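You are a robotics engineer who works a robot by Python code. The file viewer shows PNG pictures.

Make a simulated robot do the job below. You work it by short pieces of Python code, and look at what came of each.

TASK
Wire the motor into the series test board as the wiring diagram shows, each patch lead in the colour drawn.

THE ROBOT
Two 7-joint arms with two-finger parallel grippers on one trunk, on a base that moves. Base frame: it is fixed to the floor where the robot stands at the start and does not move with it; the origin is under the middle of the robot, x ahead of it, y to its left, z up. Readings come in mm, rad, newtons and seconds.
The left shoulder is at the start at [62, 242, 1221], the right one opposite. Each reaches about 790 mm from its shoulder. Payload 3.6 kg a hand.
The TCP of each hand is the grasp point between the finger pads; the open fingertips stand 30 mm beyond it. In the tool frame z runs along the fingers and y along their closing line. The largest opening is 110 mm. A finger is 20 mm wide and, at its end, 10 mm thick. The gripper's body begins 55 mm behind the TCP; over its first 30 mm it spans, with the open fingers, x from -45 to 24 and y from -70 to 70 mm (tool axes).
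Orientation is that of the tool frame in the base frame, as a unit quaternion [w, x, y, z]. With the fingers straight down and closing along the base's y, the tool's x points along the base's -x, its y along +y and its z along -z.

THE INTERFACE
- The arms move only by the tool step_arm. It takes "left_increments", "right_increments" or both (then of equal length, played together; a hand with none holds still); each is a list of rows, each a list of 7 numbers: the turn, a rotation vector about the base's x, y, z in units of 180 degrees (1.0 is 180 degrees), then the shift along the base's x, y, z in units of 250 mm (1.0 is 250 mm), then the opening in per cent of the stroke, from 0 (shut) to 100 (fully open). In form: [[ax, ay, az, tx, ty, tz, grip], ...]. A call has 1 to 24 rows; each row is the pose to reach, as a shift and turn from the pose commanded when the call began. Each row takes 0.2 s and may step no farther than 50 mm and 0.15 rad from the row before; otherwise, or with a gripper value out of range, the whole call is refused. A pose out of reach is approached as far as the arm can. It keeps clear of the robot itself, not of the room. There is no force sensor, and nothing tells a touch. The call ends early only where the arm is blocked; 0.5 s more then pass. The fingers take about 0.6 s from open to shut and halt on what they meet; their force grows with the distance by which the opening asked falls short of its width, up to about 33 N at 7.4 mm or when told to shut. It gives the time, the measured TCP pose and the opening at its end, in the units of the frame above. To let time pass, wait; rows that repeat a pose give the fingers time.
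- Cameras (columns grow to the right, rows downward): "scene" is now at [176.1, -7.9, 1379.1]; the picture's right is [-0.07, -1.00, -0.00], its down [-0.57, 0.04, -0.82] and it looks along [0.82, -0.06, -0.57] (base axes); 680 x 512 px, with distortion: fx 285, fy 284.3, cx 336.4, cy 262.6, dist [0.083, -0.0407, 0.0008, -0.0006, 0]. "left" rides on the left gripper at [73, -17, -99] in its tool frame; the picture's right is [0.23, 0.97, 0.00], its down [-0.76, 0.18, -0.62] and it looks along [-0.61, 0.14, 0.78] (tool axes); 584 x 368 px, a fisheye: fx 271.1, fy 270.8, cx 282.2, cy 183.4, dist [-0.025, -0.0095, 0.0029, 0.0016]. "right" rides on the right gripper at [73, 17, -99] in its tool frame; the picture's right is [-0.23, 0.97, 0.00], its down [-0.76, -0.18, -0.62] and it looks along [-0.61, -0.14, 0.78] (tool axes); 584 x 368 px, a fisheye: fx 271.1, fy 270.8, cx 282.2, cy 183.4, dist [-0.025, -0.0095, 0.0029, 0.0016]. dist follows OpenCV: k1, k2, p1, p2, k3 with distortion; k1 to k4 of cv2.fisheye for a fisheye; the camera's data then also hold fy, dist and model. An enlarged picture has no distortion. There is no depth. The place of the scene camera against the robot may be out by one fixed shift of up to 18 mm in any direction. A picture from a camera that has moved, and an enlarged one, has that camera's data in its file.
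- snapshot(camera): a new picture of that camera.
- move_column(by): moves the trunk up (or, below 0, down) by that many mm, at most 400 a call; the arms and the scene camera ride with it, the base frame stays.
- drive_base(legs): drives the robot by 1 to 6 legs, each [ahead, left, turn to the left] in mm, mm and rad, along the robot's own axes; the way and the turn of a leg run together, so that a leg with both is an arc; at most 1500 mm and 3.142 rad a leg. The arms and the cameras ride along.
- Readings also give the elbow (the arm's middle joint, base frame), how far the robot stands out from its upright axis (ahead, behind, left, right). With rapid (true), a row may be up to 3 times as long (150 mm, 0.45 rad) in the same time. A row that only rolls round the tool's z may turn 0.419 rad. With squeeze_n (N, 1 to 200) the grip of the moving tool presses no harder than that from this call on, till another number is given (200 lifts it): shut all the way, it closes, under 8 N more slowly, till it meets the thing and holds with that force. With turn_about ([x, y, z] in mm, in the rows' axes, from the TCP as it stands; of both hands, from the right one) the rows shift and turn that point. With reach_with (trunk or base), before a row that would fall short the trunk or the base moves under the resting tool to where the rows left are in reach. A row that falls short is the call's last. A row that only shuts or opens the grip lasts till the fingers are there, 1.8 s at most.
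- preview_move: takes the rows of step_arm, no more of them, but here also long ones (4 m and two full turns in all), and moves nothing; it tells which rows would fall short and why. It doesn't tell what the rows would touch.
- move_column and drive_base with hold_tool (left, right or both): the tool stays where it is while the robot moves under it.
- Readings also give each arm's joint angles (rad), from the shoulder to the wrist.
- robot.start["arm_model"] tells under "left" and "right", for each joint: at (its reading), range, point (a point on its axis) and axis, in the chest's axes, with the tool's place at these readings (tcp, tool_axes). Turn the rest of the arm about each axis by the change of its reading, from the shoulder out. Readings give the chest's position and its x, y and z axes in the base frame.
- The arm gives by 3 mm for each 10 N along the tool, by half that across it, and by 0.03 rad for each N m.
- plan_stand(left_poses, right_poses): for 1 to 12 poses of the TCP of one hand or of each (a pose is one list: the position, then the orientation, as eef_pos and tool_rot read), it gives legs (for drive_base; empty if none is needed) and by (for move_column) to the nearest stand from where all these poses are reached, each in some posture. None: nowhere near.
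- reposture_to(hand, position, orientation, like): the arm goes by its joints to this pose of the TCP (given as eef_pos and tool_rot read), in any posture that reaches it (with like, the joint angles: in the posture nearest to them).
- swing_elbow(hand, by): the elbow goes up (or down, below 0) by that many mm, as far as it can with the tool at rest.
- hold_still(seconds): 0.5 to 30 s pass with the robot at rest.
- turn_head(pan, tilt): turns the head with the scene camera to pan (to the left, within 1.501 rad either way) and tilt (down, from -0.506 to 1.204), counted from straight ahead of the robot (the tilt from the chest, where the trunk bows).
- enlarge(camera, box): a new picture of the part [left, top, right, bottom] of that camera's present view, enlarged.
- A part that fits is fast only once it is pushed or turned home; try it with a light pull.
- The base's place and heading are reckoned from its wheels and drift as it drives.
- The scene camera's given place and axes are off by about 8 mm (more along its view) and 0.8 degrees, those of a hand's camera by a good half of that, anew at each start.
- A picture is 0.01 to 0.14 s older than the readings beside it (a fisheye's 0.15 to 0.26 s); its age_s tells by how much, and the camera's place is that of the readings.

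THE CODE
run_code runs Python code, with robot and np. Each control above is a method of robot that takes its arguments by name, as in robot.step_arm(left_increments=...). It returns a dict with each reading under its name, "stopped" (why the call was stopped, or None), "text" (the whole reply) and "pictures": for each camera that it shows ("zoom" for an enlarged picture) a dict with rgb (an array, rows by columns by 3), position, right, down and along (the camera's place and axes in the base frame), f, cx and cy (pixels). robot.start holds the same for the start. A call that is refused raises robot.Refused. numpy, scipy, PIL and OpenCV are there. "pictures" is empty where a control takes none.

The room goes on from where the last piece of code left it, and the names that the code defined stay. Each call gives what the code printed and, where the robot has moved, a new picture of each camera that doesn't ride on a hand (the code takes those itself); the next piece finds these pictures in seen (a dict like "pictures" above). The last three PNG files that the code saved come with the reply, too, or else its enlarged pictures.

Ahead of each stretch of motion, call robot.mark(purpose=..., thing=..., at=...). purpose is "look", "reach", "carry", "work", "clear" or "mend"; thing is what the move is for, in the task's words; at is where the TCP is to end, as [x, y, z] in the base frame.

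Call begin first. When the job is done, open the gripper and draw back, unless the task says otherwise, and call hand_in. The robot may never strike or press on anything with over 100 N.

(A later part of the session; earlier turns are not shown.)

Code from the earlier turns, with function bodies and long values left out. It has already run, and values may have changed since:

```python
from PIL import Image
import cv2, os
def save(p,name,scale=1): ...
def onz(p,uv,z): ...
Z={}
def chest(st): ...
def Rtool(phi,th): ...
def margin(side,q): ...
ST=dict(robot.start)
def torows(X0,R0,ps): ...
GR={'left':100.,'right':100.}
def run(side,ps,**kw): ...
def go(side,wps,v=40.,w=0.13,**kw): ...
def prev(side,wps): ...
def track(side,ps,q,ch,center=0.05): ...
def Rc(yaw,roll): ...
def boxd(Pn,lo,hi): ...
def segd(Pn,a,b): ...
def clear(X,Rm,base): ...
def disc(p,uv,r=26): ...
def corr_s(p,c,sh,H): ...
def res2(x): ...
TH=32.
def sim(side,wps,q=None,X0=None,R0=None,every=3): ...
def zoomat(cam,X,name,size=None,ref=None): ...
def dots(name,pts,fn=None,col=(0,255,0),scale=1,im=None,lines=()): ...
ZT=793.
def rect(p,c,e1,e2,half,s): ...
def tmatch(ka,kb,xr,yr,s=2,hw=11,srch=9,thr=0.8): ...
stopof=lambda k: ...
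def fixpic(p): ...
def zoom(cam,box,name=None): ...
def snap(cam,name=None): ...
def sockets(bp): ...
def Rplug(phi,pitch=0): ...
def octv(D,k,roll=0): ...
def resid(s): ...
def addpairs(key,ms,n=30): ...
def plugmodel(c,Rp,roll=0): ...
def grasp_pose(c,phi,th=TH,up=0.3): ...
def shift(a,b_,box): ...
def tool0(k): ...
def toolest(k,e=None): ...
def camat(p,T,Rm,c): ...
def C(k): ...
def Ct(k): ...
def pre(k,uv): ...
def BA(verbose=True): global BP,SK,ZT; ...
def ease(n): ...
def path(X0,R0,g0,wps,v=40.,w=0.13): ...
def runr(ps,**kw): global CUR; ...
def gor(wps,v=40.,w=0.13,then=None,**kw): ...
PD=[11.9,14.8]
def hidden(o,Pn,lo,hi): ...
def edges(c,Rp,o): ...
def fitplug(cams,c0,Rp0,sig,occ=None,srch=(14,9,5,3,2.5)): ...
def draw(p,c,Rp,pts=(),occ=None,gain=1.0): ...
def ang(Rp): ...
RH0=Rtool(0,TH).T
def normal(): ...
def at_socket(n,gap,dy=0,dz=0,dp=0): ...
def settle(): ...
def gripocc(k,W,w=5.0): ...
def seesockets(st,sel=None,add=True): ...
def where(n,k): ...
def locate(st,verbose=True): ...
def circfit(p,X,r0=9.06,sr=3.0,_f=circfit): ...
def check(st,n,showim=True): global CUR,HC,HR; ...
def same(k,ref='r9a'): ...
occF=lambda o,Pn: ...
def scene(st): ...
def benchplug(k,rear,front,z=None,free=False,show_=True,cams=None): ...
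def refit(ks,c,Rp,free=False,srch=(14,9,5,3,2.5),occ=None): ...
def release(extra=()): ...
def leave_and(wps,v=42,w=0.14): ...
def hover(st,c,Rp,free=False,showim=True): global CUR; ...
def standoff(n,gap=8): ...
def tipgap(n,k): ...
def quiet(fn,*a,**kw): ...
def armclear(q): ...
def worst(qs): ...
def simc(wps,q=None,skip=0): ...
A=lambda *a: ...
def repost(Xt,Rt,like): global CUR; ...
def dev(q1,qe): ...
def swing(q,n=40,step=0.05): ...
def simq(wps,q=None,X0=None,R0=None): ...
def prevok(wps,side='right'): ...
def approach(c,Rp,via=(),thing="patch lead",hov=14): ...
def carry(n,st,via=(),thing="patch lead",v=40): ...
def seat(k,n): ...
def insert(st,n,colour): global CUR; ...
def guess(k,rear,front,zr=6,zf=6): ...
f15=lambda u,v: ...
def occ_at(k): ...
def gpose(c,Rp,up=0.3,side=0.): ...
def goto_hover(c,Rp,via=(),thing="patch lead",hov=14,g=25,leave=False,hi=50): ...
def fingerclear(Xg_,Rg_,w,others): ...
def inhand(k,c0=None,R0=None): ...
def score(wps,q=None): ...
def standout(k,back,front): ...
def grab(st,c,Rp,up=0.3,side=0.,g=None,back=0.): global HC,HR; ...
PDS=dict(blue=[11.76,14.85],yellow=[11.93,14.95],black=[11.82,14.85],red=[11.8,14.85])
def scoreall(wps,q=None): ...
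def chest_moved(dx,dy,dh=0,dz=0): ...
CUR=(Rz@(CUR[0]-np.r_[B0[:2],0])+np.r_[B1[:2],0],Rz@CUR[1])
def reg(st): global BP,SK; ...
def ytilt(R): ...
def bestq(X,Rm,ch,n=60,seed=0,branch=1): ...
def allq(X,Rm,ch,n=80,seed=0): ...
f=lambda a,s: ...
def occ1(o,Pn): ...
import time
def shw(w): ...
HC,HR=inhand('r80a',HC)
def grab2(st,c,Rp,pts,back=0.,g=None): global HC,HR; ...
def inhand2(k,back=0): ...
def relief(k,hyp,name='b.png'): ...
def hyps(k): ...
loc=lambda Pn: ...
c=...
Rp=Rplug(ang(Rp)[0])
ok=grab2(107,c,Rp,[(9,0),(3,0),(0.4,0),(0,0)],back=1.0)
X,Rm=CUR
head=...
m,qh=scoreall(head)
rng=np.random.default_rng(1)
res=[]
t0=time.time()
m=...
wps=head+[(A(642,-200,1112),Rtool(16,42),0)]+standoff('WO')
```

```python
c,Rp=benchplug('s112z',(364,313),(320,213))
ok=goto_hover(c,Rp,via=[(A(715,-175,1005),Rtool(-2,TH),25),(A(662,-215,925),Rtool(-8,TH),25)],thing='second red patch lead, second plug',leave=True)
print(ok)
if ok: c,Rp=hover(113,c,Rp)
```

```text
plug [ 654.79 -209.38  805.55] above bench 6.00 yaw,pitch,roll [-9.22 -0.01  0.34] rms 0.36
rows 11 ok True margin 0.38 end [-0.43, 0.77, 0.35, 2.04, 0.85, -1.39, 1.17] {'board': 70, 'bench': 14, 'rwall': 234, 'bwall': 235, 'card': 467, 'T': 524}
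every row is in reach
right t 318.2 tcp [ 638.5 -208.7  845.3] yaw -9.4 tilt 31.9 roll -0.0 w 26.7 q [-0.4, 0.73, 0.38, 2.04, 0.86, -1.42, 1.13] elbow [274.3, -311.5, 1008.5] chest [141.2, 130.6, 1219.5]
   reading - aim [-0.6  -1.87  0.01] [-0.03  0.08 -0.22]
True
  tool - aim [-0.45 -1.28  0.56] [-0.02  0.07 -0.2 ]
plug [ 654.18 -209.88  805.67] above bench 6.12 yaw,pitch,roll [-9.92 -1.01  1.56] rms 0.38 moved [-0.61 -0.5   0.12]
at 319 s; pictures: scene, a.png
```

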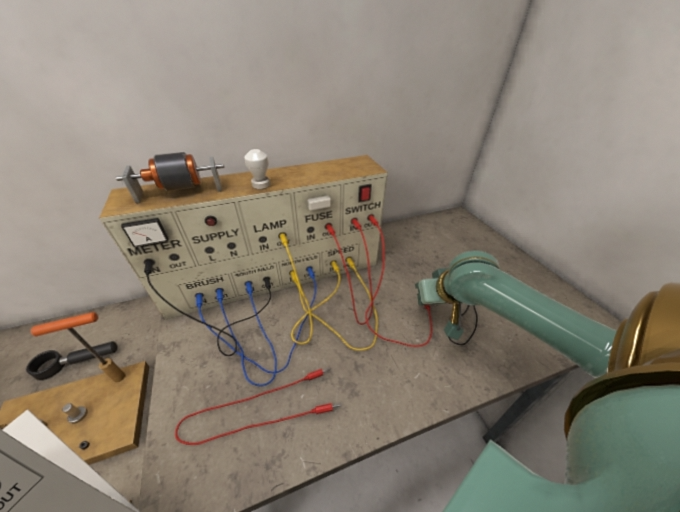

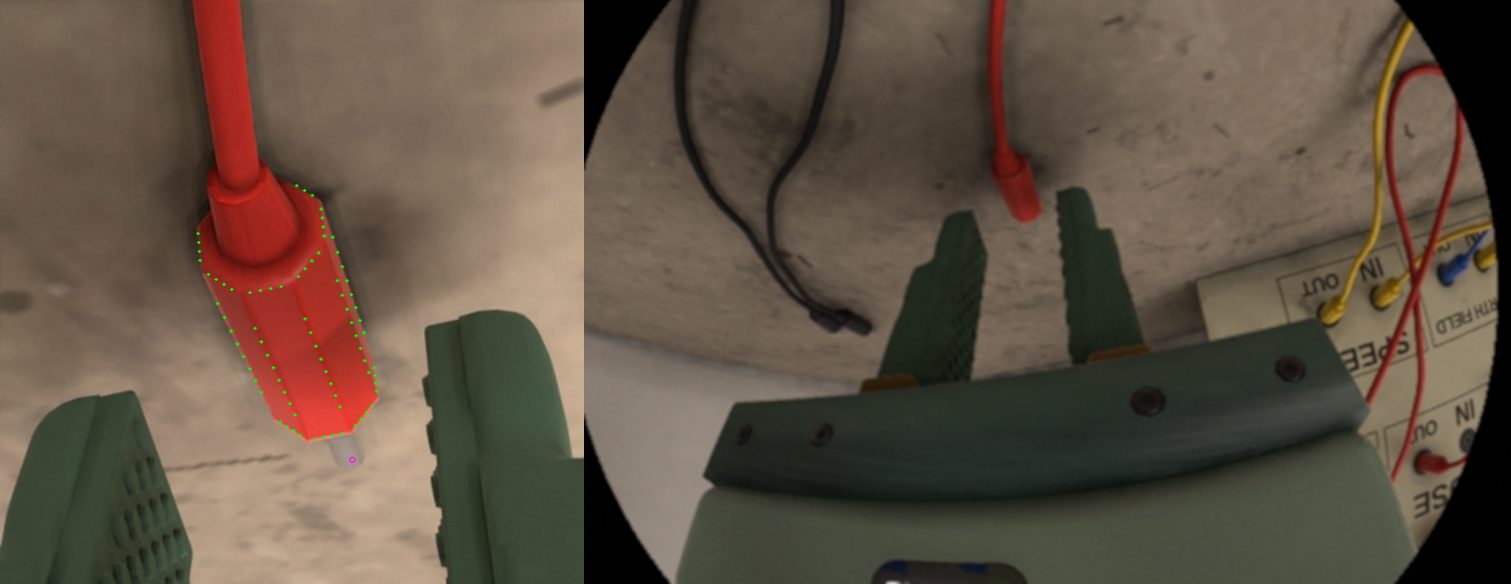

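```python
Rp=Rplug(ang(Rp)[0])
ok=grab2(114,c,Rp,[(9,0),(3,0),(0.3,0),(-0.2,0)],back=1.0);print(ok)
if ok and HC[2]<32.8: print(carry('LI',115,via=[(A(660,-175,985),Rtool(-3,TH),0),(A(675,10,1020),Rtool(3,TH),0)],thing='second red patch lead'))
```

```text
grip 10.7 reading - aim [-0.14  1.27 -0.02] None
[([-2.3, 0.0, 30.9], 0.1, 0.44), ([-2.2, 0.0, 31.0], 0.5, 0.44), ([-2.2, 0.0, 30.9], 0.1, 0.44)]
True
rows 17 ok True margin 0.25 end [1.01, 0.56, -0.79, 1.71, 1.23, -2.11, 1.76] {'board': 34, 'bench': 73, 'rwall': 248, 'bwall': 199, 'card': 223, 'T': 226}
every row is in reach
right t 323.8 tcp [739.2 145.6 993.8] yaw 4.8 tilt 31.8 roll -0.0 w 10.7 q [0.96, 0.51, -0.71, 1.71, 1.19, -2.16, 1.74] elbow [525.3, -107.1, 1045.3] chest [141.3, 130.6, 1220.9]
   reading - aim [-0.43  1.05 -0.73] [-0.05  0.07  0.2 ]
in hand [-2.15  0.03 30.67] yaw,pitch,roll [0.35 0.02 0.47] rms 0.42 tip [-30.14   0.23  48.15]
  located by 13 sockets [-0.02  0.35  0.48] [ 0.09 -0.04  0.04] rms 0.24
tip from LI : gap 9.18 left 1.11 up -0.12 | yaw err 0.13 pitch -0.12
  tool - aim [-1.02  0.93 -0.2 ] [-0.02  0.04  0.11]
True
at 324 s; pictures: scene, a.png
```

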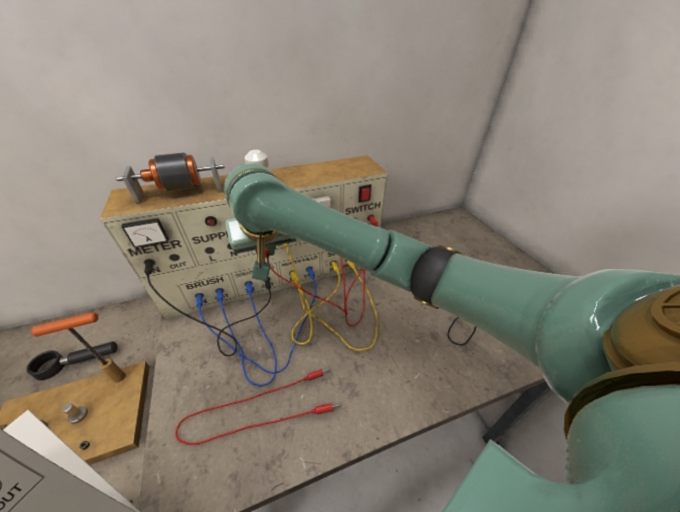

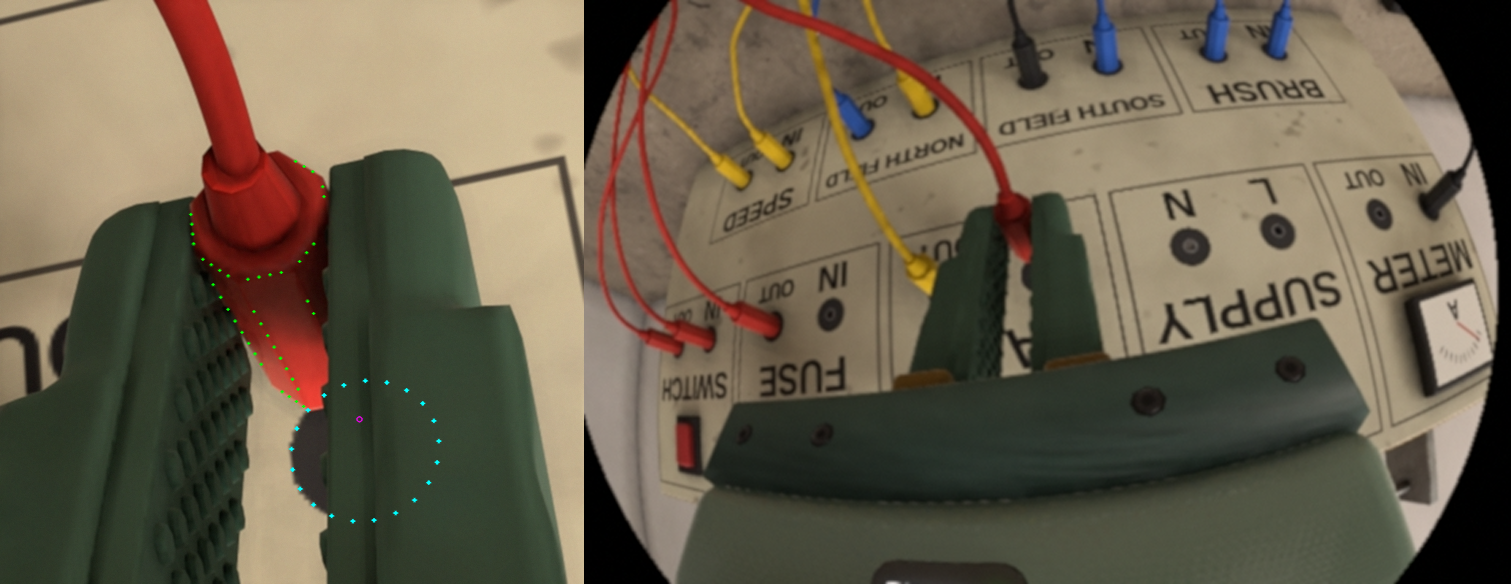

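```python
print(insert(115,'LI','red'))
PD[:]=PDS['black'];k1,K1=benchplug('s112k',(312,285),(261,197));k2,K2=benchplug('s112k',(391,337),(364,243))
im=draw(C('s112k'),k1,K1,gain=2.);p=dict(C('s112k'));p['rgb']=im;im=draw(p,k2,K2)
Image.fromarray(cv2.resize(im[120:430,190:480],None,fx=3,fy=3,interpolation=cv2.INTER_CUBIC)).save('b.png')
print('K2 in K1 frame',K1.T@(k2-k1),'K1 in K2',K2.T@(k1-k2))
```

```text
tip from LI : gap -6.10 left 0.31 up 0.53 | yaw err 0.24 pitch 0.08
tip from LI : gap -18.10 left 0.30 up 0.50 | yaw err -0.03 pitch -0.40
  pressed by 5.6, seat 6.15
tip from LI : gap -18.09 left 0.27 up 0.61 | yaw err -0.07 pitch 0.23
  tool - aim [0.58 0.45 0.19] [-0.19  0.27 -0.06]
  seat 6.10
HOME t 328.4 None
True
plug [ 736.77 -361.94  805.55] above bench 6.00 yaw,pitch,roll [-11.19  -0.01   2.52] rms 0.50
plug [ 718.27 -371.32  805.55] above bench 6.00 yaw,pitch,roll [-24.44   0.03   1.55] rms 0.50
K2 in K1 frame [-16.33 -12.78   0.56] K1 in K2 [12.96 16.19 -0.44]
at 328 s; pictures: scene, a.png, b.png
```

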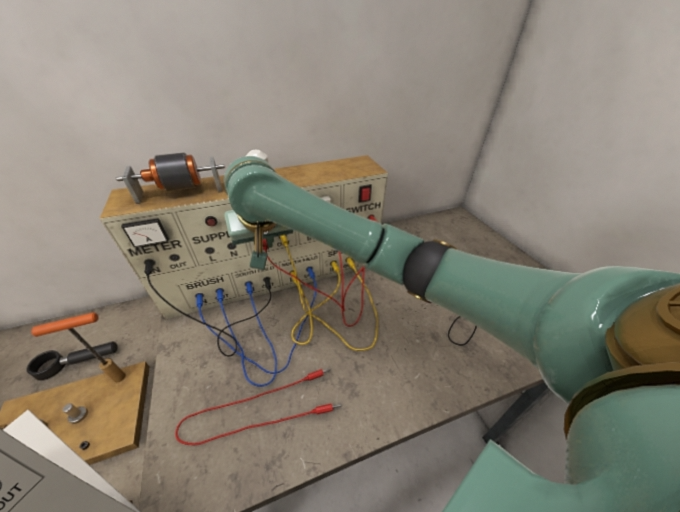

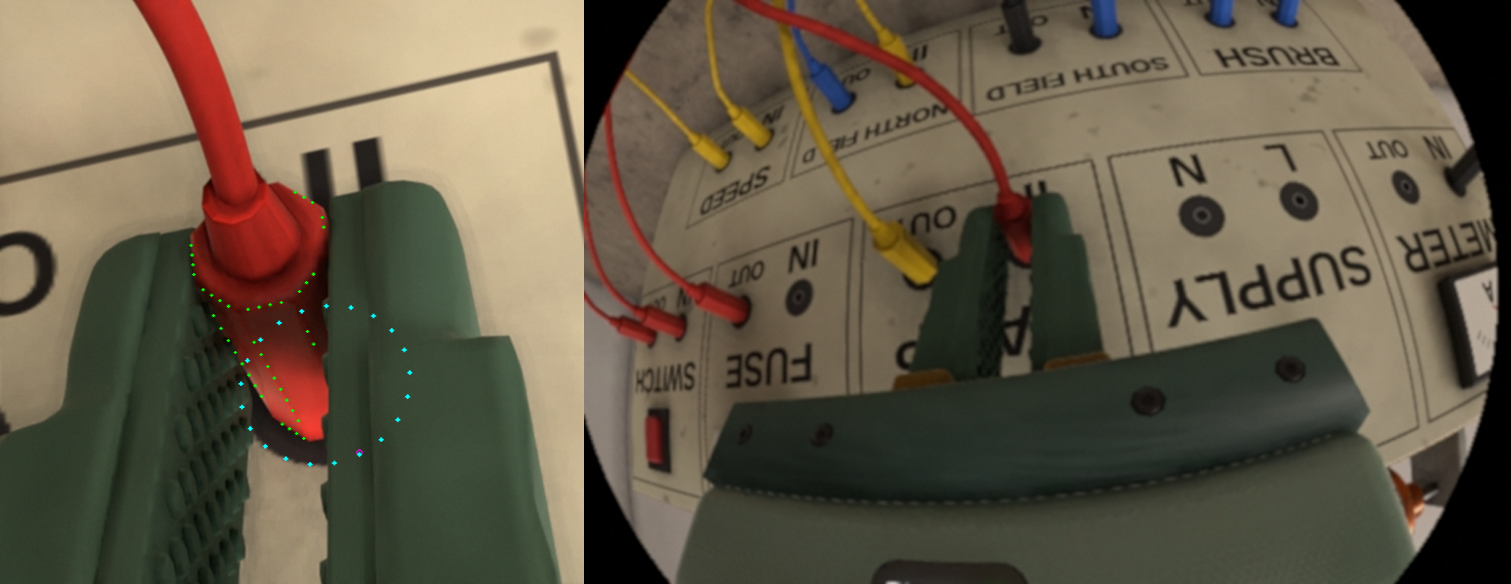

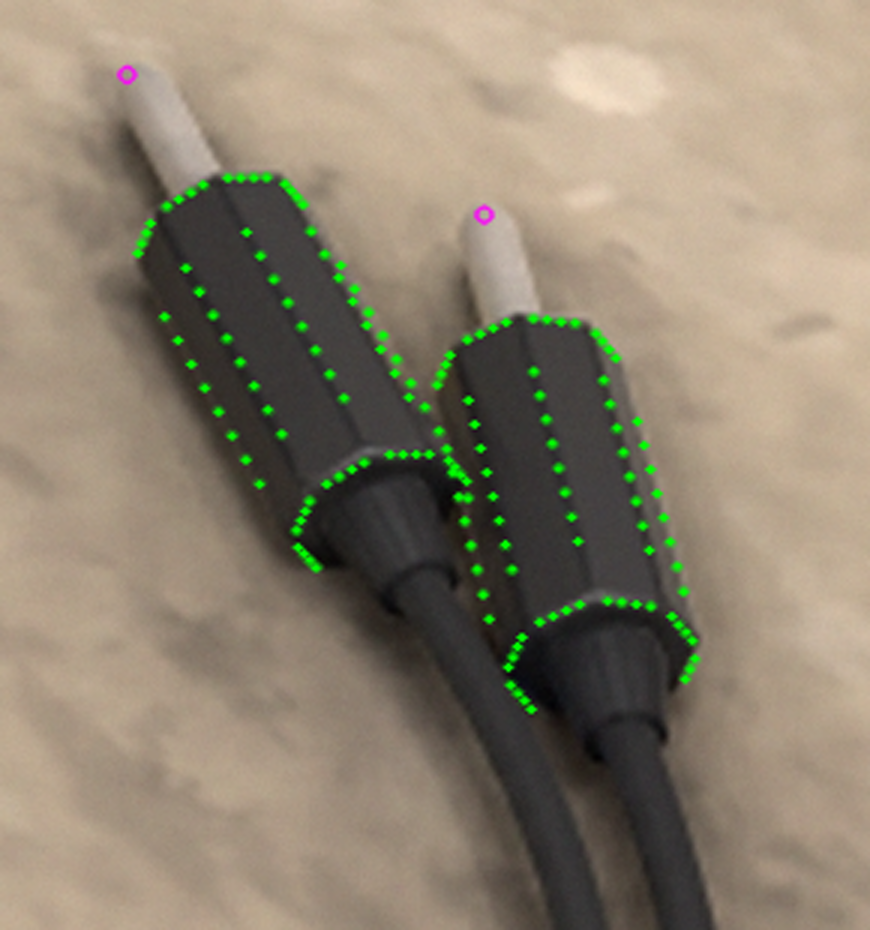

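```python
ch=chest(ST)
for w in (12,15.4,18):
    Xg_,Rg_=gpose(k1+32*K1[:,0],K1,0.3,0);print(w,fingerclear(Xg_,Rg_,w,[(k2,K2)]))
kn=k1+24*K1[:,1];Xn,Rn=gpose(kn,K1);print('after',fingerclear(Xn,Rn,24,[(k2,K2)]))
X,Rm=CUR
w0=[(X-40*Rm[:,2],Rm,25),(A(690,40,1035),Rtool(2,TH),25),(A(700,-250,990),Rtool(-6,TH),18),(Xg_+[-8,0,50],Rg_,14),(Xg_,Rg_,14),(Xn,Rn,0)]
q1=simc(w0,skip=2)
w1=[(Xn+[0,0,35],Rn,0),(A(680,-280,980),Rtool(-5,TH),0),(A(660,-50,1060),Rtool(5,34),0),(A(660,190,1040),Rtool(5,TH),0)]+standoff('SN')
q2=simc(w1,q=q1)
for P_,yw in (((640,-220),-90),((600,-200),-100),((680,-230),-75)):
    Xk,Rk=gpose(A(*P_,805.5),Rplug(yw))
    w2=[(A(690,200,1030),Rtool(5,TH),25),(A(650,-50,1040),Rtool(yw/2,TH),25),(Xk+[0,0,120],Rk,25),(Xk,Rk,25)];q3=simc(w2,q=q2)
    simc([(Xk+[0,0,40],Rk,0),(A(640,-100,1000),Rtool(yw*.7,TH),0),(A(650,150,1040),Rtool(yw*.2,TH),0)]+standoff('MO'),q=q3)
```

```text
12 [np.float64(23.1), np.float64(5.6)]
15.4 [np.float64(24.3), np.float64(4.4)]
18 [np.float64(25.3), np.float64(3.9)]
after [np.float64(42.1), np.float64(9.2)]
rows 20 ok True margin 0.34 end [0.17, 1.55, -0.82, 1.45, 1.06, -0.46, 1.22] {'board': 61, 'bench': 1, 'rwall': 185, 'bwall': 226, 'card': 268, 'T': 287}
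rows 22 ok False margin 0.00 end [-1.15, 2.57, 0.99, 1.7, 1.51, -1.23, 1.99] {'board': 43, 'bench': 25, 'rwall': 217, 'bwall': 207, 'card': 164, 'T': 199}
rows 19 ok False margin 0.00 end [-1.13, 2.57, -0.08, 1.67, 1.91, -0.75, 3.0] {'board': 61, 'bench': 0, 'rwall': 342, 'bwall': 226, 'card': 183, 'T': 201}
rows 20 ok False margin 0.00 end [-1.15, 2.57, 1.07, 1.74, 1.48, -1.17, 1.99] {'board': 58, 'bench': 25, 'rwall': 384, 'bwall': 222, 'card': 159, 'T': 175}
rows 20 ok False margin 0.00 end [-1.12, 2.57, -0.07, 1.7, 2.11, -0.78, 3.0] {'board': 62, 'bench': 0, 'rwall': 361, 'bwall': 227, 'card': 183, 'T': 201}
rows 21 ok False margin 0.00 end [-1.15, 2.57, 1.07, 1.74, 1.48, -1.17, 1.99] {'board': 58, 'bench': 22, 'rwall': 396, 'bwall': 222, 'card': 161, 'T': 176}
rows 18 ok False margin 0.00 end [-1.15, 2.29, 0.17, 1.66, 1.54, -1.01, 2.98] {'board': 61, 'bench': 0, 'rwall': 291, 'bwall': 226, 'card': 183, 'T': 201}
rows 21 ok False margin 0.00 end [-1.15, 2.57, 1.07, 1.74, 1.48, -1.17, 1.99] {'board': 58, 'bench': 24, 'rwall': 349, 'bwall': 222, 'card': 159, 'T': 176}
at 328 s; pictures: none, as the robot has not moved
```

```python
rng=np.random.default_rng(2);res=[];t0=time.time()
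while time.time()-t0<20:
    w0=[(X-40*Rm[:,2],Rm,25),(A(rng.uniform(640,700),rng.uniform(-80,40),rng.uniform(1000,1040)),Rtool(rng.uniform(-10,10),rng.uniform(25,40)),25),(A(rng.uniform(640,740),rng.uniform(-300,-210),rng.uniform(890,980)),Rtool(rng.uniform(-20,10),rng.uniform(25,45)),18),(Xg_+[-8,0,50],Rg_,14),(Xg_,Rg_,14),(Xn,Rn,0)]
    m,q=scoreall(w0);res.append((m,q,w0))
res.sort(key=lambda a:a[1][1]+(9 if a[0]<0.15 else 0))
for m,q,w in res[:4]+[res[len(res)//2]]: print(m,q.round(2).tolist(),shw(w[1:3]))
w0b=res[0][2];q1=res[0][1];res2=[];t0=time.time()
while time.time()-t0<20:
    w1=[(Xn+[0,0,35],Rn,0),(A(rng.uniform(640,720),rng.uniform(-300,-200),rng.uniform(920,1020)),Rtool(rng.uniform(-15,15),rng.uniform(25,40)),0),(A(rng.uniform(620,690),rng.uniform(-80,40),rng.uniform(1000,1080)),Rtool(rng.uniform(-15,15),rng.uniform(25,40)),0),(A(660,190,1030),Rtool(5,TH),0)]+standoff('SN')
    m,q=scoreall(w1,q1);res2.append((m,q,w1))
res2.sort(key=lambda a:-a[0]);print(np.mean([a[0]>0.1 for a in res2]))
for m,q,w in res2[:4]: print(m,q.round(2).tolist(),shw(w[1:3]))
```

```text
0.21 [-0.12, 0.76, 0.51, 1.45, 1.01, -1.25, 0.56] [([654.0, -38.0, 1017.0], [6.0, 26.0]), ([647.0, -280.0, 969.0], [5.0, 43.0])]
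0.29 [-0.15, 0.81, 0.48, 1.45, 1.03, -1.21, 0.6] [([698.0, -39.0, 1027.0], [5.0, 29.0]), ([641.0, -220.0, 976.0], [-15.0, 28.0])]
0.38 [-0.15, 0.81, 0.48, 1.45, 1.03, -1.21, 0.6] [([693.0, -51.0, 1019.0], [-3.0, 28.0]), ([687.0, -284.0, 962.0], [-2.0, 31.0])]
0.2 [-0.16, 0.82, 0.47, 1.45, 1.03, -1.2, 0.61] [([642.0, -78.0, 1036.0], [8.0, 28.0]), ([732.0, -263.0, 937.0], [-6.0, 32.0])]
0.26 [-0.13, 1.53, -0.5, 1.45, 1.07, -0.47, 1.2] [([658.0, 29.0, 1019.0], [-8.0, 36.0]), ([734.0, -236.0, 890.0], [5.0, 29.0])]
0.7447916666666666
0.36 [1.18, 0.44, -1.0, 1.55, 1.24, -2.05, 1.85] [([716.0, -252.0, 949.0], [-8.0, 27.0]), ([689.0, 16.0, 1078.0], [4.0, 30.0])]
0.35 [1.15, 0.42, -0.96, 1.55, 1.22, -2.07, 1.84] [([674.0, -201.0, 968.0], [7.0, 27.0]), ([683.0, 6.0, 1013.0], [8.0, 27.0])]
0.34 [1.15, 0.42, -0.96, 1.55, 1.22, -2.07, 1.84] [([647.0, -215.0, 929.0], [13.0, 29.0]), ([686.0, -78.0, 1005.0], [12.0, 28.0])]
0.34 [1.18, 0.44, -1.01, 1.55, 1.25, -2.04, 1.86] [([720.0, -265.0, 1016.0], [1.0, 30.0]), ([679.0, -48.0, 1056.0], [-13.0, 28.0])]
at 328 s; pictures: none, as the robot has not moved
```

```python
PD[:]=PDS['black']
ok=goto_hover(k1+32*K1[:,0],K1,via=[(A(693,-51,1019),Rtool(-3,28),25),(A(687,-284,962),Rtool(-3,31),16)],thing='black patch lead',leave=True,g=14)
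print(ok)
if ok: c,Rp=hover(119,k1,K1)
```

```text
rows 19 ok True margin 0.37 end [-0.05, 0.9, 0.43, 1.27, 1.11, -1.17, 0.49] {'board': 50, 'bench': 14, 'rwall': 185, 'bwall': 215, 'card': 283, 'T': 292}
every row is in reach
right t 333.2 tcp [ 752.  -364.5  845. ] yaw -11.0 tilt 31.9 roll -0.1 w 15.9 q [-0.02, 0.86, 0.47, 1.27, 1.09, -1.22, 0.46] elbow [367.4, -300.1, 1022.6] chest [141.2, 129.4, 1220.0]
   reading - aim [-0.57  0.56 -0.29] [-0.05  0.16  0.18]
True
  tool - aim [-0.27 -0.08 -0.17] [-0.04  0.09  0.13]
plug [ 736.29 -362.53  805.02] above bench 5.46 yaw,pitch,roll [-12.75  -0.96  -3.16] rms 0.54 moved [-0.48 -0.59 -0.54]
at 334 s; pictures: scene, a.png
```

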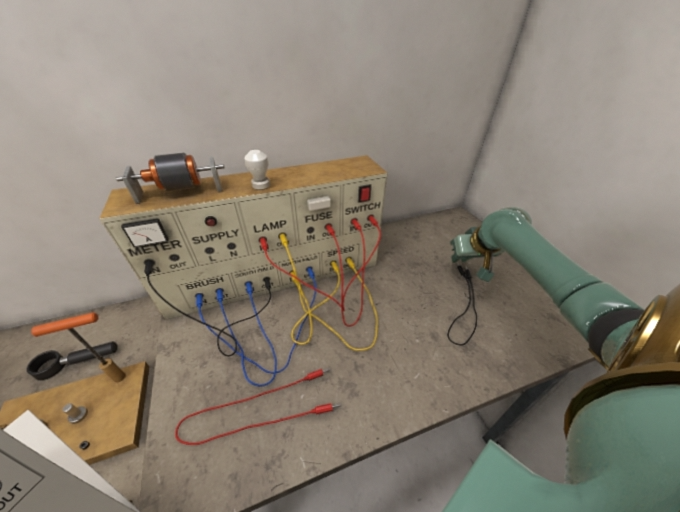

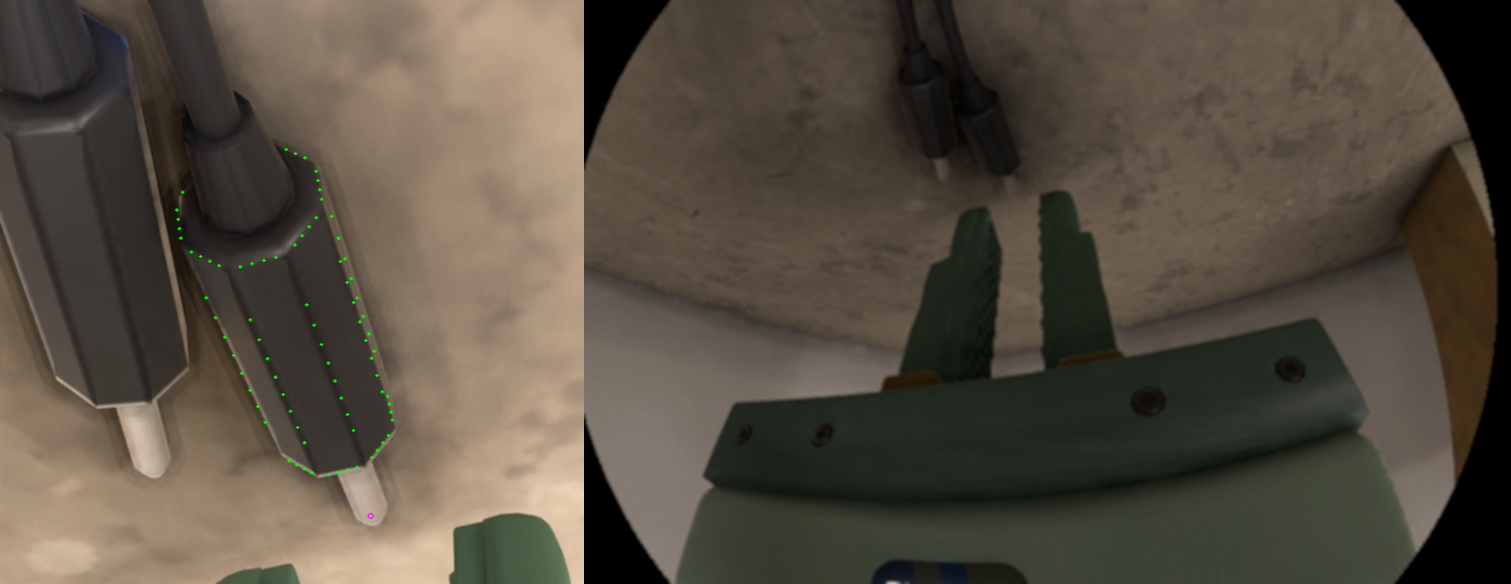

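```python
Rp=Rplug(ang(Rp)[0]);c=np.r_[c[:2],805.4]
Xp,Rg_=gpose(c+32*Rp[:,0],Rp,0.6);g=GR['right'];l=Rp[:,1]
robot.mark(purpose='work',thing='black plug, drawn aside from its twin',at=(Xp+24*l).round().tolist())
quiet(runr,[(Xp+[0,0,8],Rg_,g),(Xp+[0,0,2.5],Rg_,g),(Xp,Rg_,g),(Xp,Rg_,0)]);print(ST['right_width'],ST['stopped'])
if 1.5<ST['right_width']<6:
    quiet(runr,[(Xp+6*l+[0,0,1],Rg_,0),(Xp+16*l+[0,0,1],Rg_,0),(Xp+24*l+[0,0,0.3],Rg_,0),(Xp+24*l,Rg_,0)])
    cn=c+24*l;Xh,_=gpose(cn,Rp,14)
    robot.mark(purpose='reach',thing='black patch lead',at=(Xh-[0,0,14]).round().tolist())
    quiet(runr,[(Xp+24*l,Rg_,21),(Xp+24*l-6*Rp[:,0]+[0,0,7],Rg_,21),(Xh+12*Rp[:,0],Rg_,21),(Xh,Rg_,21)]);settle()
    c,Rp=hover(120,cn,Rp)
```

```text
2.5 None
  tool - aim [ 0.56 -0.89  0.38] [-0.11  0.23 -0.06]
plug [ 742.98 -340.28  804.93] above bench 5.38 yaw,pitch,roll [-13.87  -0.61   2.04] rms 0.54 moved [ 1.39 -1.15 -0.47]
at 338 s; pictures: scene, a.png
```

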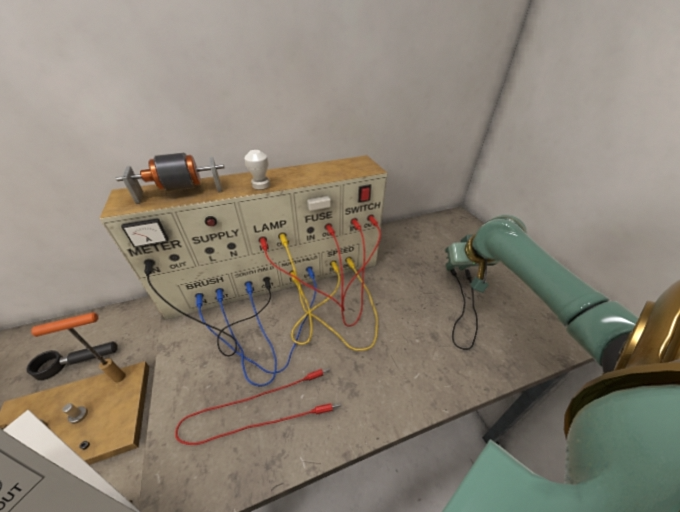

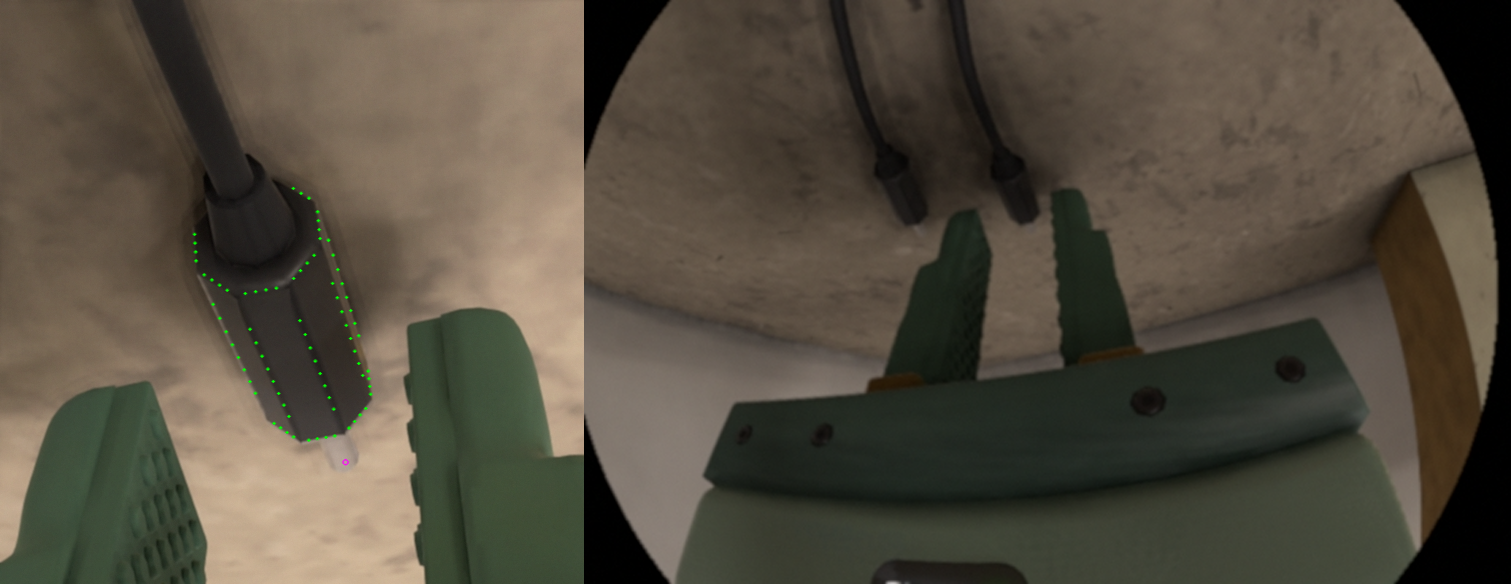

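```python
Rp=Rplug(ang(Rp)[0]);c=np.r_[c[:2],805.2]
ok=grab2(121,c,Rp,[(9,0),(3,0),(0.4,0),(0.1,0)],back=1.0);print(ok)
X,Rm=CUR;ch=chest(ST);rng=np.random.default_rng(3);res2=[];t0=time.time()
while time.time()-t0<25:
    w1=[(X+[0,0,35],Rm,0,22),(A(rng.uniform(660,720),rng.uniform(-290,-220),rng.uniform(940,1020)),Rtool(rng.uniform(-15,10),rng.uniform(28,40)),0),(A(rng.uniform(620,670),rng.uniform(-140,-60),rng.uniform(1130,1220)),Rtool(rng.uniform(-25,10),rng.uniform(30,45)),0),(A(rng.uniform(570,600),50,1285),Rtool(rng.uniform(-30,10),rng.uniform(30,50)),0),(A(rng.uniform(600,660),rng.uniform(130,190),rng.uniform(1100,1160)),Rtool(rng.uniform(-15,10),rng.uniform(30,42)),0)]+standoff('SN')
    m,q=scoreall(w1);res2.append((m,q,w1))
res2.sort(key=lambda a:-a[0]);print(len(res2),np.mean([a[0]>0.1 for a in res2]))
for m,q,w in res2[:4]: print(m,q.round(2).tolist(),shw(w[1:5]))
```

```text
grip 11.2 reading - aim [-0.87  0.52  1.66] None
[([-0.8, 0.0, 30.2], -0.7, 0.61), ([-0.9, 0.0, 30.4], -0.6, 0.63), ([-0.9, 0.0, 30.4], -0.5, 0.66)]
True
119 0.0
-1 [-1.15, 2.57, 0.99, 1.71, 1.48, -1.23, 2.0] [([665.0, -273.0, 1004.0], [-0.0, 29.0]), ([642.0, -102.0, 1144.0], [1.0, 32.0]), ([582.0, 50.0, 1285.0], [-9.0, 39.0]), ([635.0, 174.0, 1157.0], [-8.0, 38.0])]
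-1 [-1.15, 2.57, 0.99, 1.71, 1.48, -1.23, 2.0] [([702.0, -270.0, 940.0], [9.0, 32.0]), ([636.0, -69.0, 1183.0], [-9.0, 42.0]), ([571.0, 50.0, 1285.0], [-2.0, 37.0]), ([605.0, 170.0, 1156.0], [-10.0, 38.0])]
-1 [-1.15, 2.57, 0.99, 1.71, 1.48, -1.23, 2.0] [([678.0, -238.0, 998.0], [-10.0, 38.0]), ([653.0, -85.0, 1204.0], [-10.0, 41.0]), ([596.0, 50.0, 1285.0], [-26.0, 47.0]), ([624.0, 159.0, 1109.0], [2.0, 34.0])]
-1 [-1.15, 2.57, 0.99, 1.71, 1.48, -1.23, 2.0] [([712.0, -271.0, 985.0], [-5.0, 35.0]), ([630.0, -126.0, 1197.0], [1.0, 39.0]), ([598.0, 50.0, 1285.0], [-22.0, 47.0]), ([610.0, 188.0, 1137.0], [0.0, 42.0])]
at 340 s; pictures: scene, a.png
```

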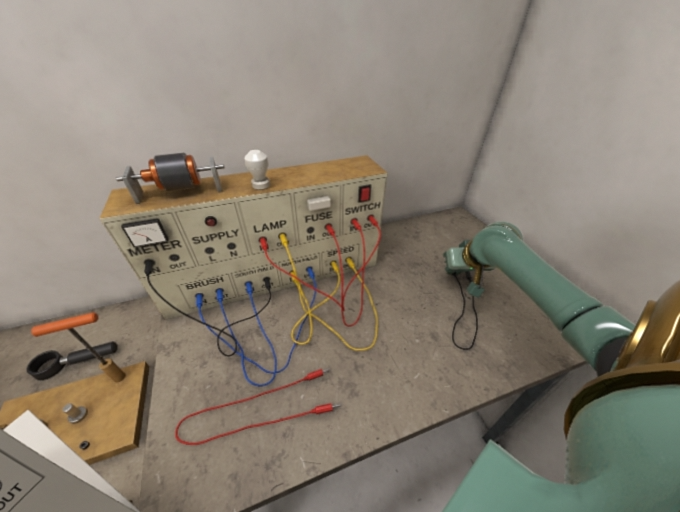

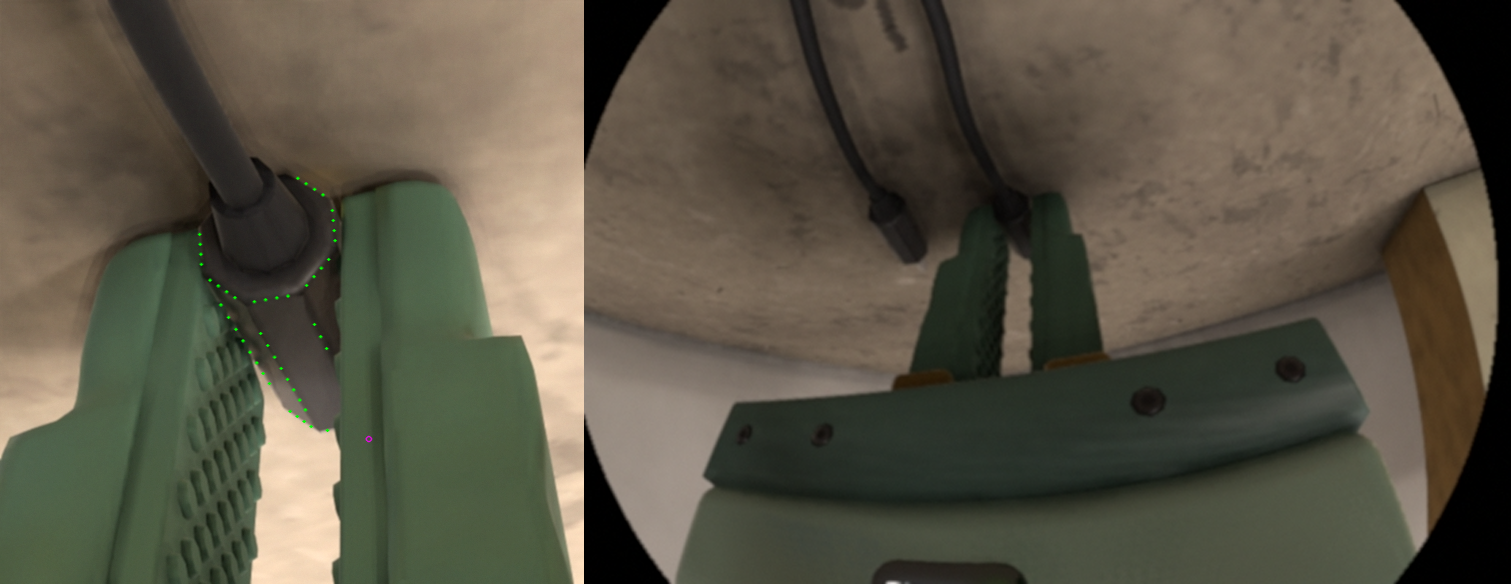

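```python
def trail(wps,p0,L=480):
    p=np.array(p0,float);d=None
    for Xi,Ri,_ in path(*CUR,0,wps,15):
        h=Xi+30*Ri[:,2]-22*(Ri@RH0)[:,0];r=np.sqrt(max(L*L-(h[2]-805)**2,1));v=h[:2]-p
        if np.linalg.norm(v)>r: d=v/np.linalg.norm(v);p=h[:2]-r*d
    return (p-22*d,np.degrees(np.arctan2(-d[1],-d[0]))) if d is not None else (p,0)
rng=np.random.default_rng(4);res2=[];t0=time.time()
while time.time()-t0<40:
    w1=[(X+[0,0,35],Rm,0,22),(A(rng.uniform(620,690),rng.uniform(-260,-180),rng.uniform(900,990)),Rtool(rng.uniform(-20,5),rng.uniform(22,34)),0),(A(rng.uniform(540,620),rng.uniform(-40,60),rng.uniform(930,1080)),Rtool(rng.uniform(-30,5),rng.uniform(10,30)),0),(A(rng.uniform(520,620),rng.uniform(200,290),rng.uniform(980,1180)),Rtool(rng.uniform(-15,15),rng.uniform(15,35)),0)]+standoff('SN')
    p,yw=trail(w1,(698,-362))
    if p[1]<-200: continue
    m,q=scoreall(w1);res2.append((m,q,w1,p,yw))
print(len(res2),np.mean([a[0]>0.1 for a in res2]))
good=[a for a in res2 if a[0]>0.12];good.sort(key=lambda a:a[3][0])
for m,q,w,p,yw in good[:8]: print(m,q.round(2).tolist(),p.round(),round(yw),shw(w[1:4]))
print([onz(C('s112'),px,ZT).round().tolist() for px in ((300,482),(400,437),(500,392))])
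```

```text
222 0.40540540540540543
0.15 [1.44, 0.53, -1.4, 1.55, 1.35, -1.8, 1.94] [621. -71.] -78 [([674.0, -223.0, 950.0], [-18.0, 24.0]), ([587.0, 3.0, 1033.0], [-12.0, 18.0]), ([554.0, 279.0, 1174.0], [10.0, 20.0])]
0.17 [1.55, 0.53, -1.58, 1.55, 1.4, -1.69, 1.97] [631. -96.] -76 [([674.0, -251.0, 967.0], [3.0, 29.0]), ([611.0, 37.0, 953.0], [2.0, 12.0]), ([542.0, 287.0, 1138.0], [-4.0, 31.0])]
0.17 [1.52, 0.53, -1.52, 1.55, 1.39, -1.72, 1.96] [632. -93.] -80 [([646.0, -259.0, 972.0], [1.0, 22.0]), ([571.0, 19.0, 962.0], [-1.0, 13.0]), ([575.0, 280.0, 1147.0], [-11.0, 20.0])]
0.15 [1.57, 0.53, -1.6, 1.55, 1.41, -1.67, 1.97] [ 633. -150.] -73 [([680.0, -224.0, 958.0], [-9.0, 30.0]), ([612.0, -30.0, 1064.0], [2.0, 17.0]), ([520.0, 241.0, 1115.0], [-9.0, 19.0])]
0.13 [1.51, 0.53, -1.51, 1.55, 1.38, -1.73, 1.96] [ 634. -116.] -76 [([638.0, -254.0, 901.0], [2.0, 32.0]), ([600.0, 39.0, 972.0], [-10.0, 25.0]), ([545.0, 266.0, 1139.0], [1.0, 28.0])]
0.16 [1.36, 0.51, -1.28, 1.55, 1.32, -1.87, 1.92] [ 634. -132.] -78 [([620.0, -227.0, 949.0], [-6.0, 24.0]), ([563.0, 9.0, 956.0], [-16.0, 10.0]), ([570.0, 235.0, 1160.0], [11.0, 15.0])]
0.13 [1.39, 0.52, -1.34, 1.55, 1.34, -1.84, 1.93] [ 635. -132.] -79 [([644.0, -232.0, 932.0], [-11.0, 29.0]), ([549.0, -6.0, 932.0], [-16.0, 13.0]), ([579.0, 217.0, 1178.0], [7.0, 20.0])]
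0.18 [1.43, 0.53, -1.39, 1.55, 1.35, -1.8, 1.94] [ 635. -108.] -76 [([670.0, -221.0, 906.0], [-18.0, 31.0]), ([613.0, 30.0, 1068.0], [-12.0, 25.0]), ([559.0, 247.0, 1165.0], [6.0, 15.0])]
[[389.0, 150.0, 800.0], [404.0, -24.0, 800.0], [427.0, -239.0, 800.0]]
at 340 s; pictures: none, as the robot has not moved
```

```python
w1=[(X+[0,0,35],Rm,0,22),(A(678,-224,960),Rtool(-9,29),0),(A(614,-20,1064),Rtool(-4,18),0),(A(540,238,1120),Rtool(-4,20),0)]+standoff('SN')
print(trail(w1,(698,-362)));simc(w1,skip=2);cl=worst(simq(w1)[0])
if cl['card']>50 and prevok(w1):
    robot.mark(purpose='carry',thing='black patch lead',at=w1[-1][0].round().tolist())
    gor(w1,v=38,w=0.14);settle();_,t=quiet(check,122,'SN');L=t.splitlines();print('\n'.join([L[0]]+L[-3:]))
```

```text
(array([ 638.84, -151.69]), np.float64(-74.25776781589992))
rows 28 ok True margin 0.21 end [1.49, 0.53, -1.48, 1.55, 1.38, -1.75, 1.96] {'board': 33, 'bench': 58, 'rwall': 245, 'bwall': 197, 'card': 76, 'T': 164}
every row is in reach
right t 346.4 tcp [735.7 210.7 993.6] yaw 4.4 tilt 33.0 roll 0.3 w 11.1 q [1.4, 0.53, -1.35, 1.56, 1.33, -1.83, 1.94] elbow [567.8, -79.7, 1142.7] chest [141.3, 131.3, 1221.6]
   reading - aim [ 0.48  0.17 -0.87] [ 0.28 -0.33 -0.12]
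in hand [-1.28  0.03 30.8 ] yaw,pitch,roll [0.34 0.41 2.67] rms 0.65 tip [-29.39   0.23  48.09]
  located by 13 sockets [-0.09  0.47 -0.02] [0.08 0.01 0.03] rms 0.22
tip from SN : gap 6.91 left 0.00 up 0.88 | yaw err -0.15 pitch 1.40
  tool - aim [0.29 0.03 0.21] [ 0.28 -0.29 -0.1 ]
at 347 s; pictures: scene, a.png
```

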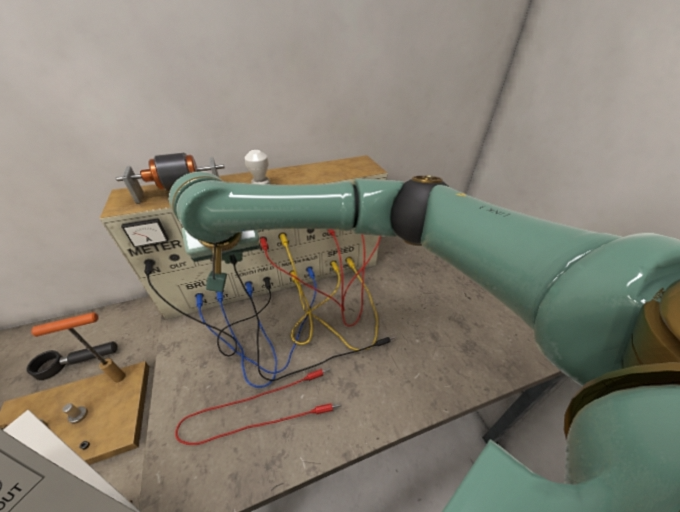

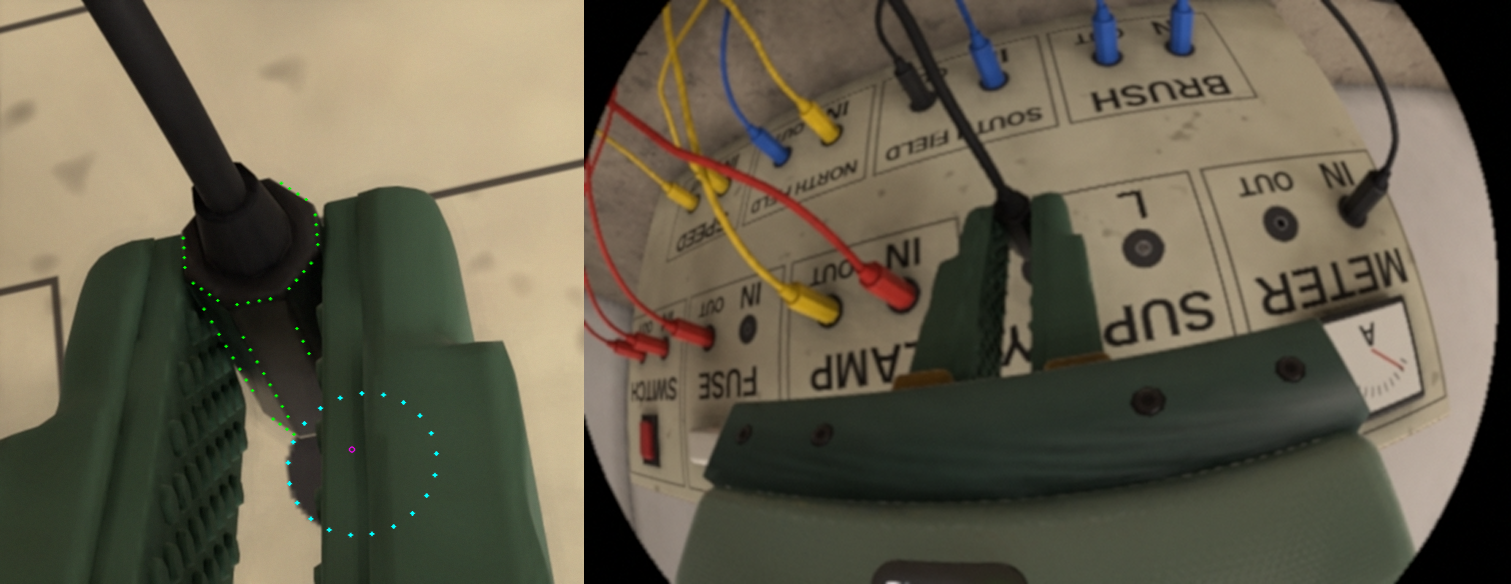

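```python
h=hyps('r122a');print([(a[0].round(1).tolist(),round(float(ang(RH0.T@a[1])[1]),1),round(float(a[2]),2)) for a in h])
im=relief('r122a',[(HC,HR)]);im2=relief('r121a',[hyps('r121a')[0][:2]])
Image.fromarray(np.clip(np.hstack([im,im2]).astype(float)*1.9,0,255).astype(np.uint8)).save('b.png')
```

```text
[([-1.3, 0.0, 30.8], 0.5, 0.63), ([-1.3, 0.0, 30.9], 0.5, 0.63)]
at 347 s; pictures: b.png
```

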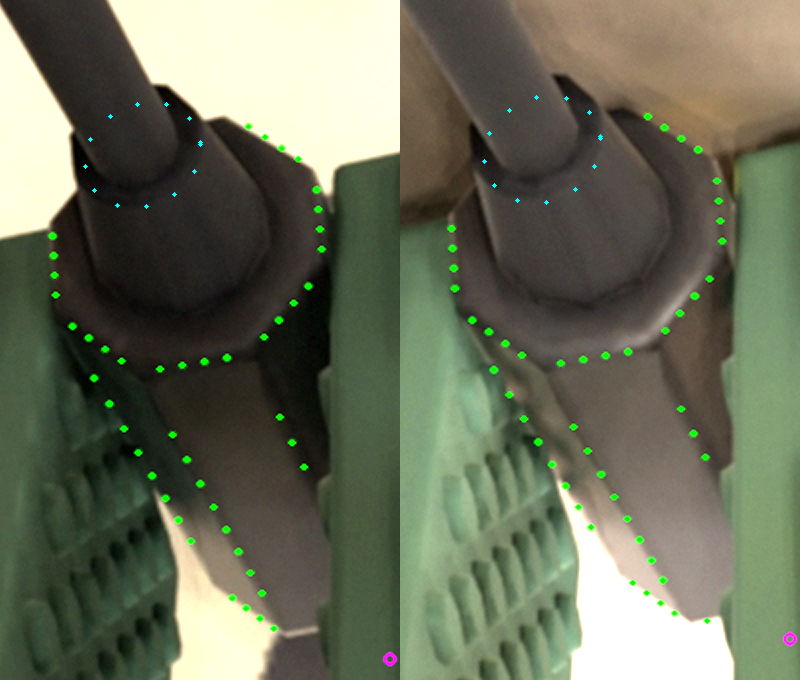

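```python
print(insert(122,'SN','black'))
scene(126);zoom('scene',[345,318,415,370],'s126z');save(Z['s126z'],'b.png');zoom('scene',[285,355,365,425],'s126r');save(Z['s126r'],'c.png')
```

```text
tip from SN : gap -3.96 left 0.22 up 0.44 | yaw err -0.16 pitch 0.45
tip from SN : gap -18.24 left 0.20 up 0.47 | yaw err -0.35 pitch -0.17
  pressed by 5.3, seat 6.25
tip from SN : gap -18.10 left 0.18 up 0.54 | yaw err -0.34 pitch 0.17
  tool - aim [0.64 0.74 0.07] [-0.5   0.1  -0.31]
  seat 6.15
HOME t 350.7 None
True
at 351 s; pictures: scene, a.png, b.png, c.png
```

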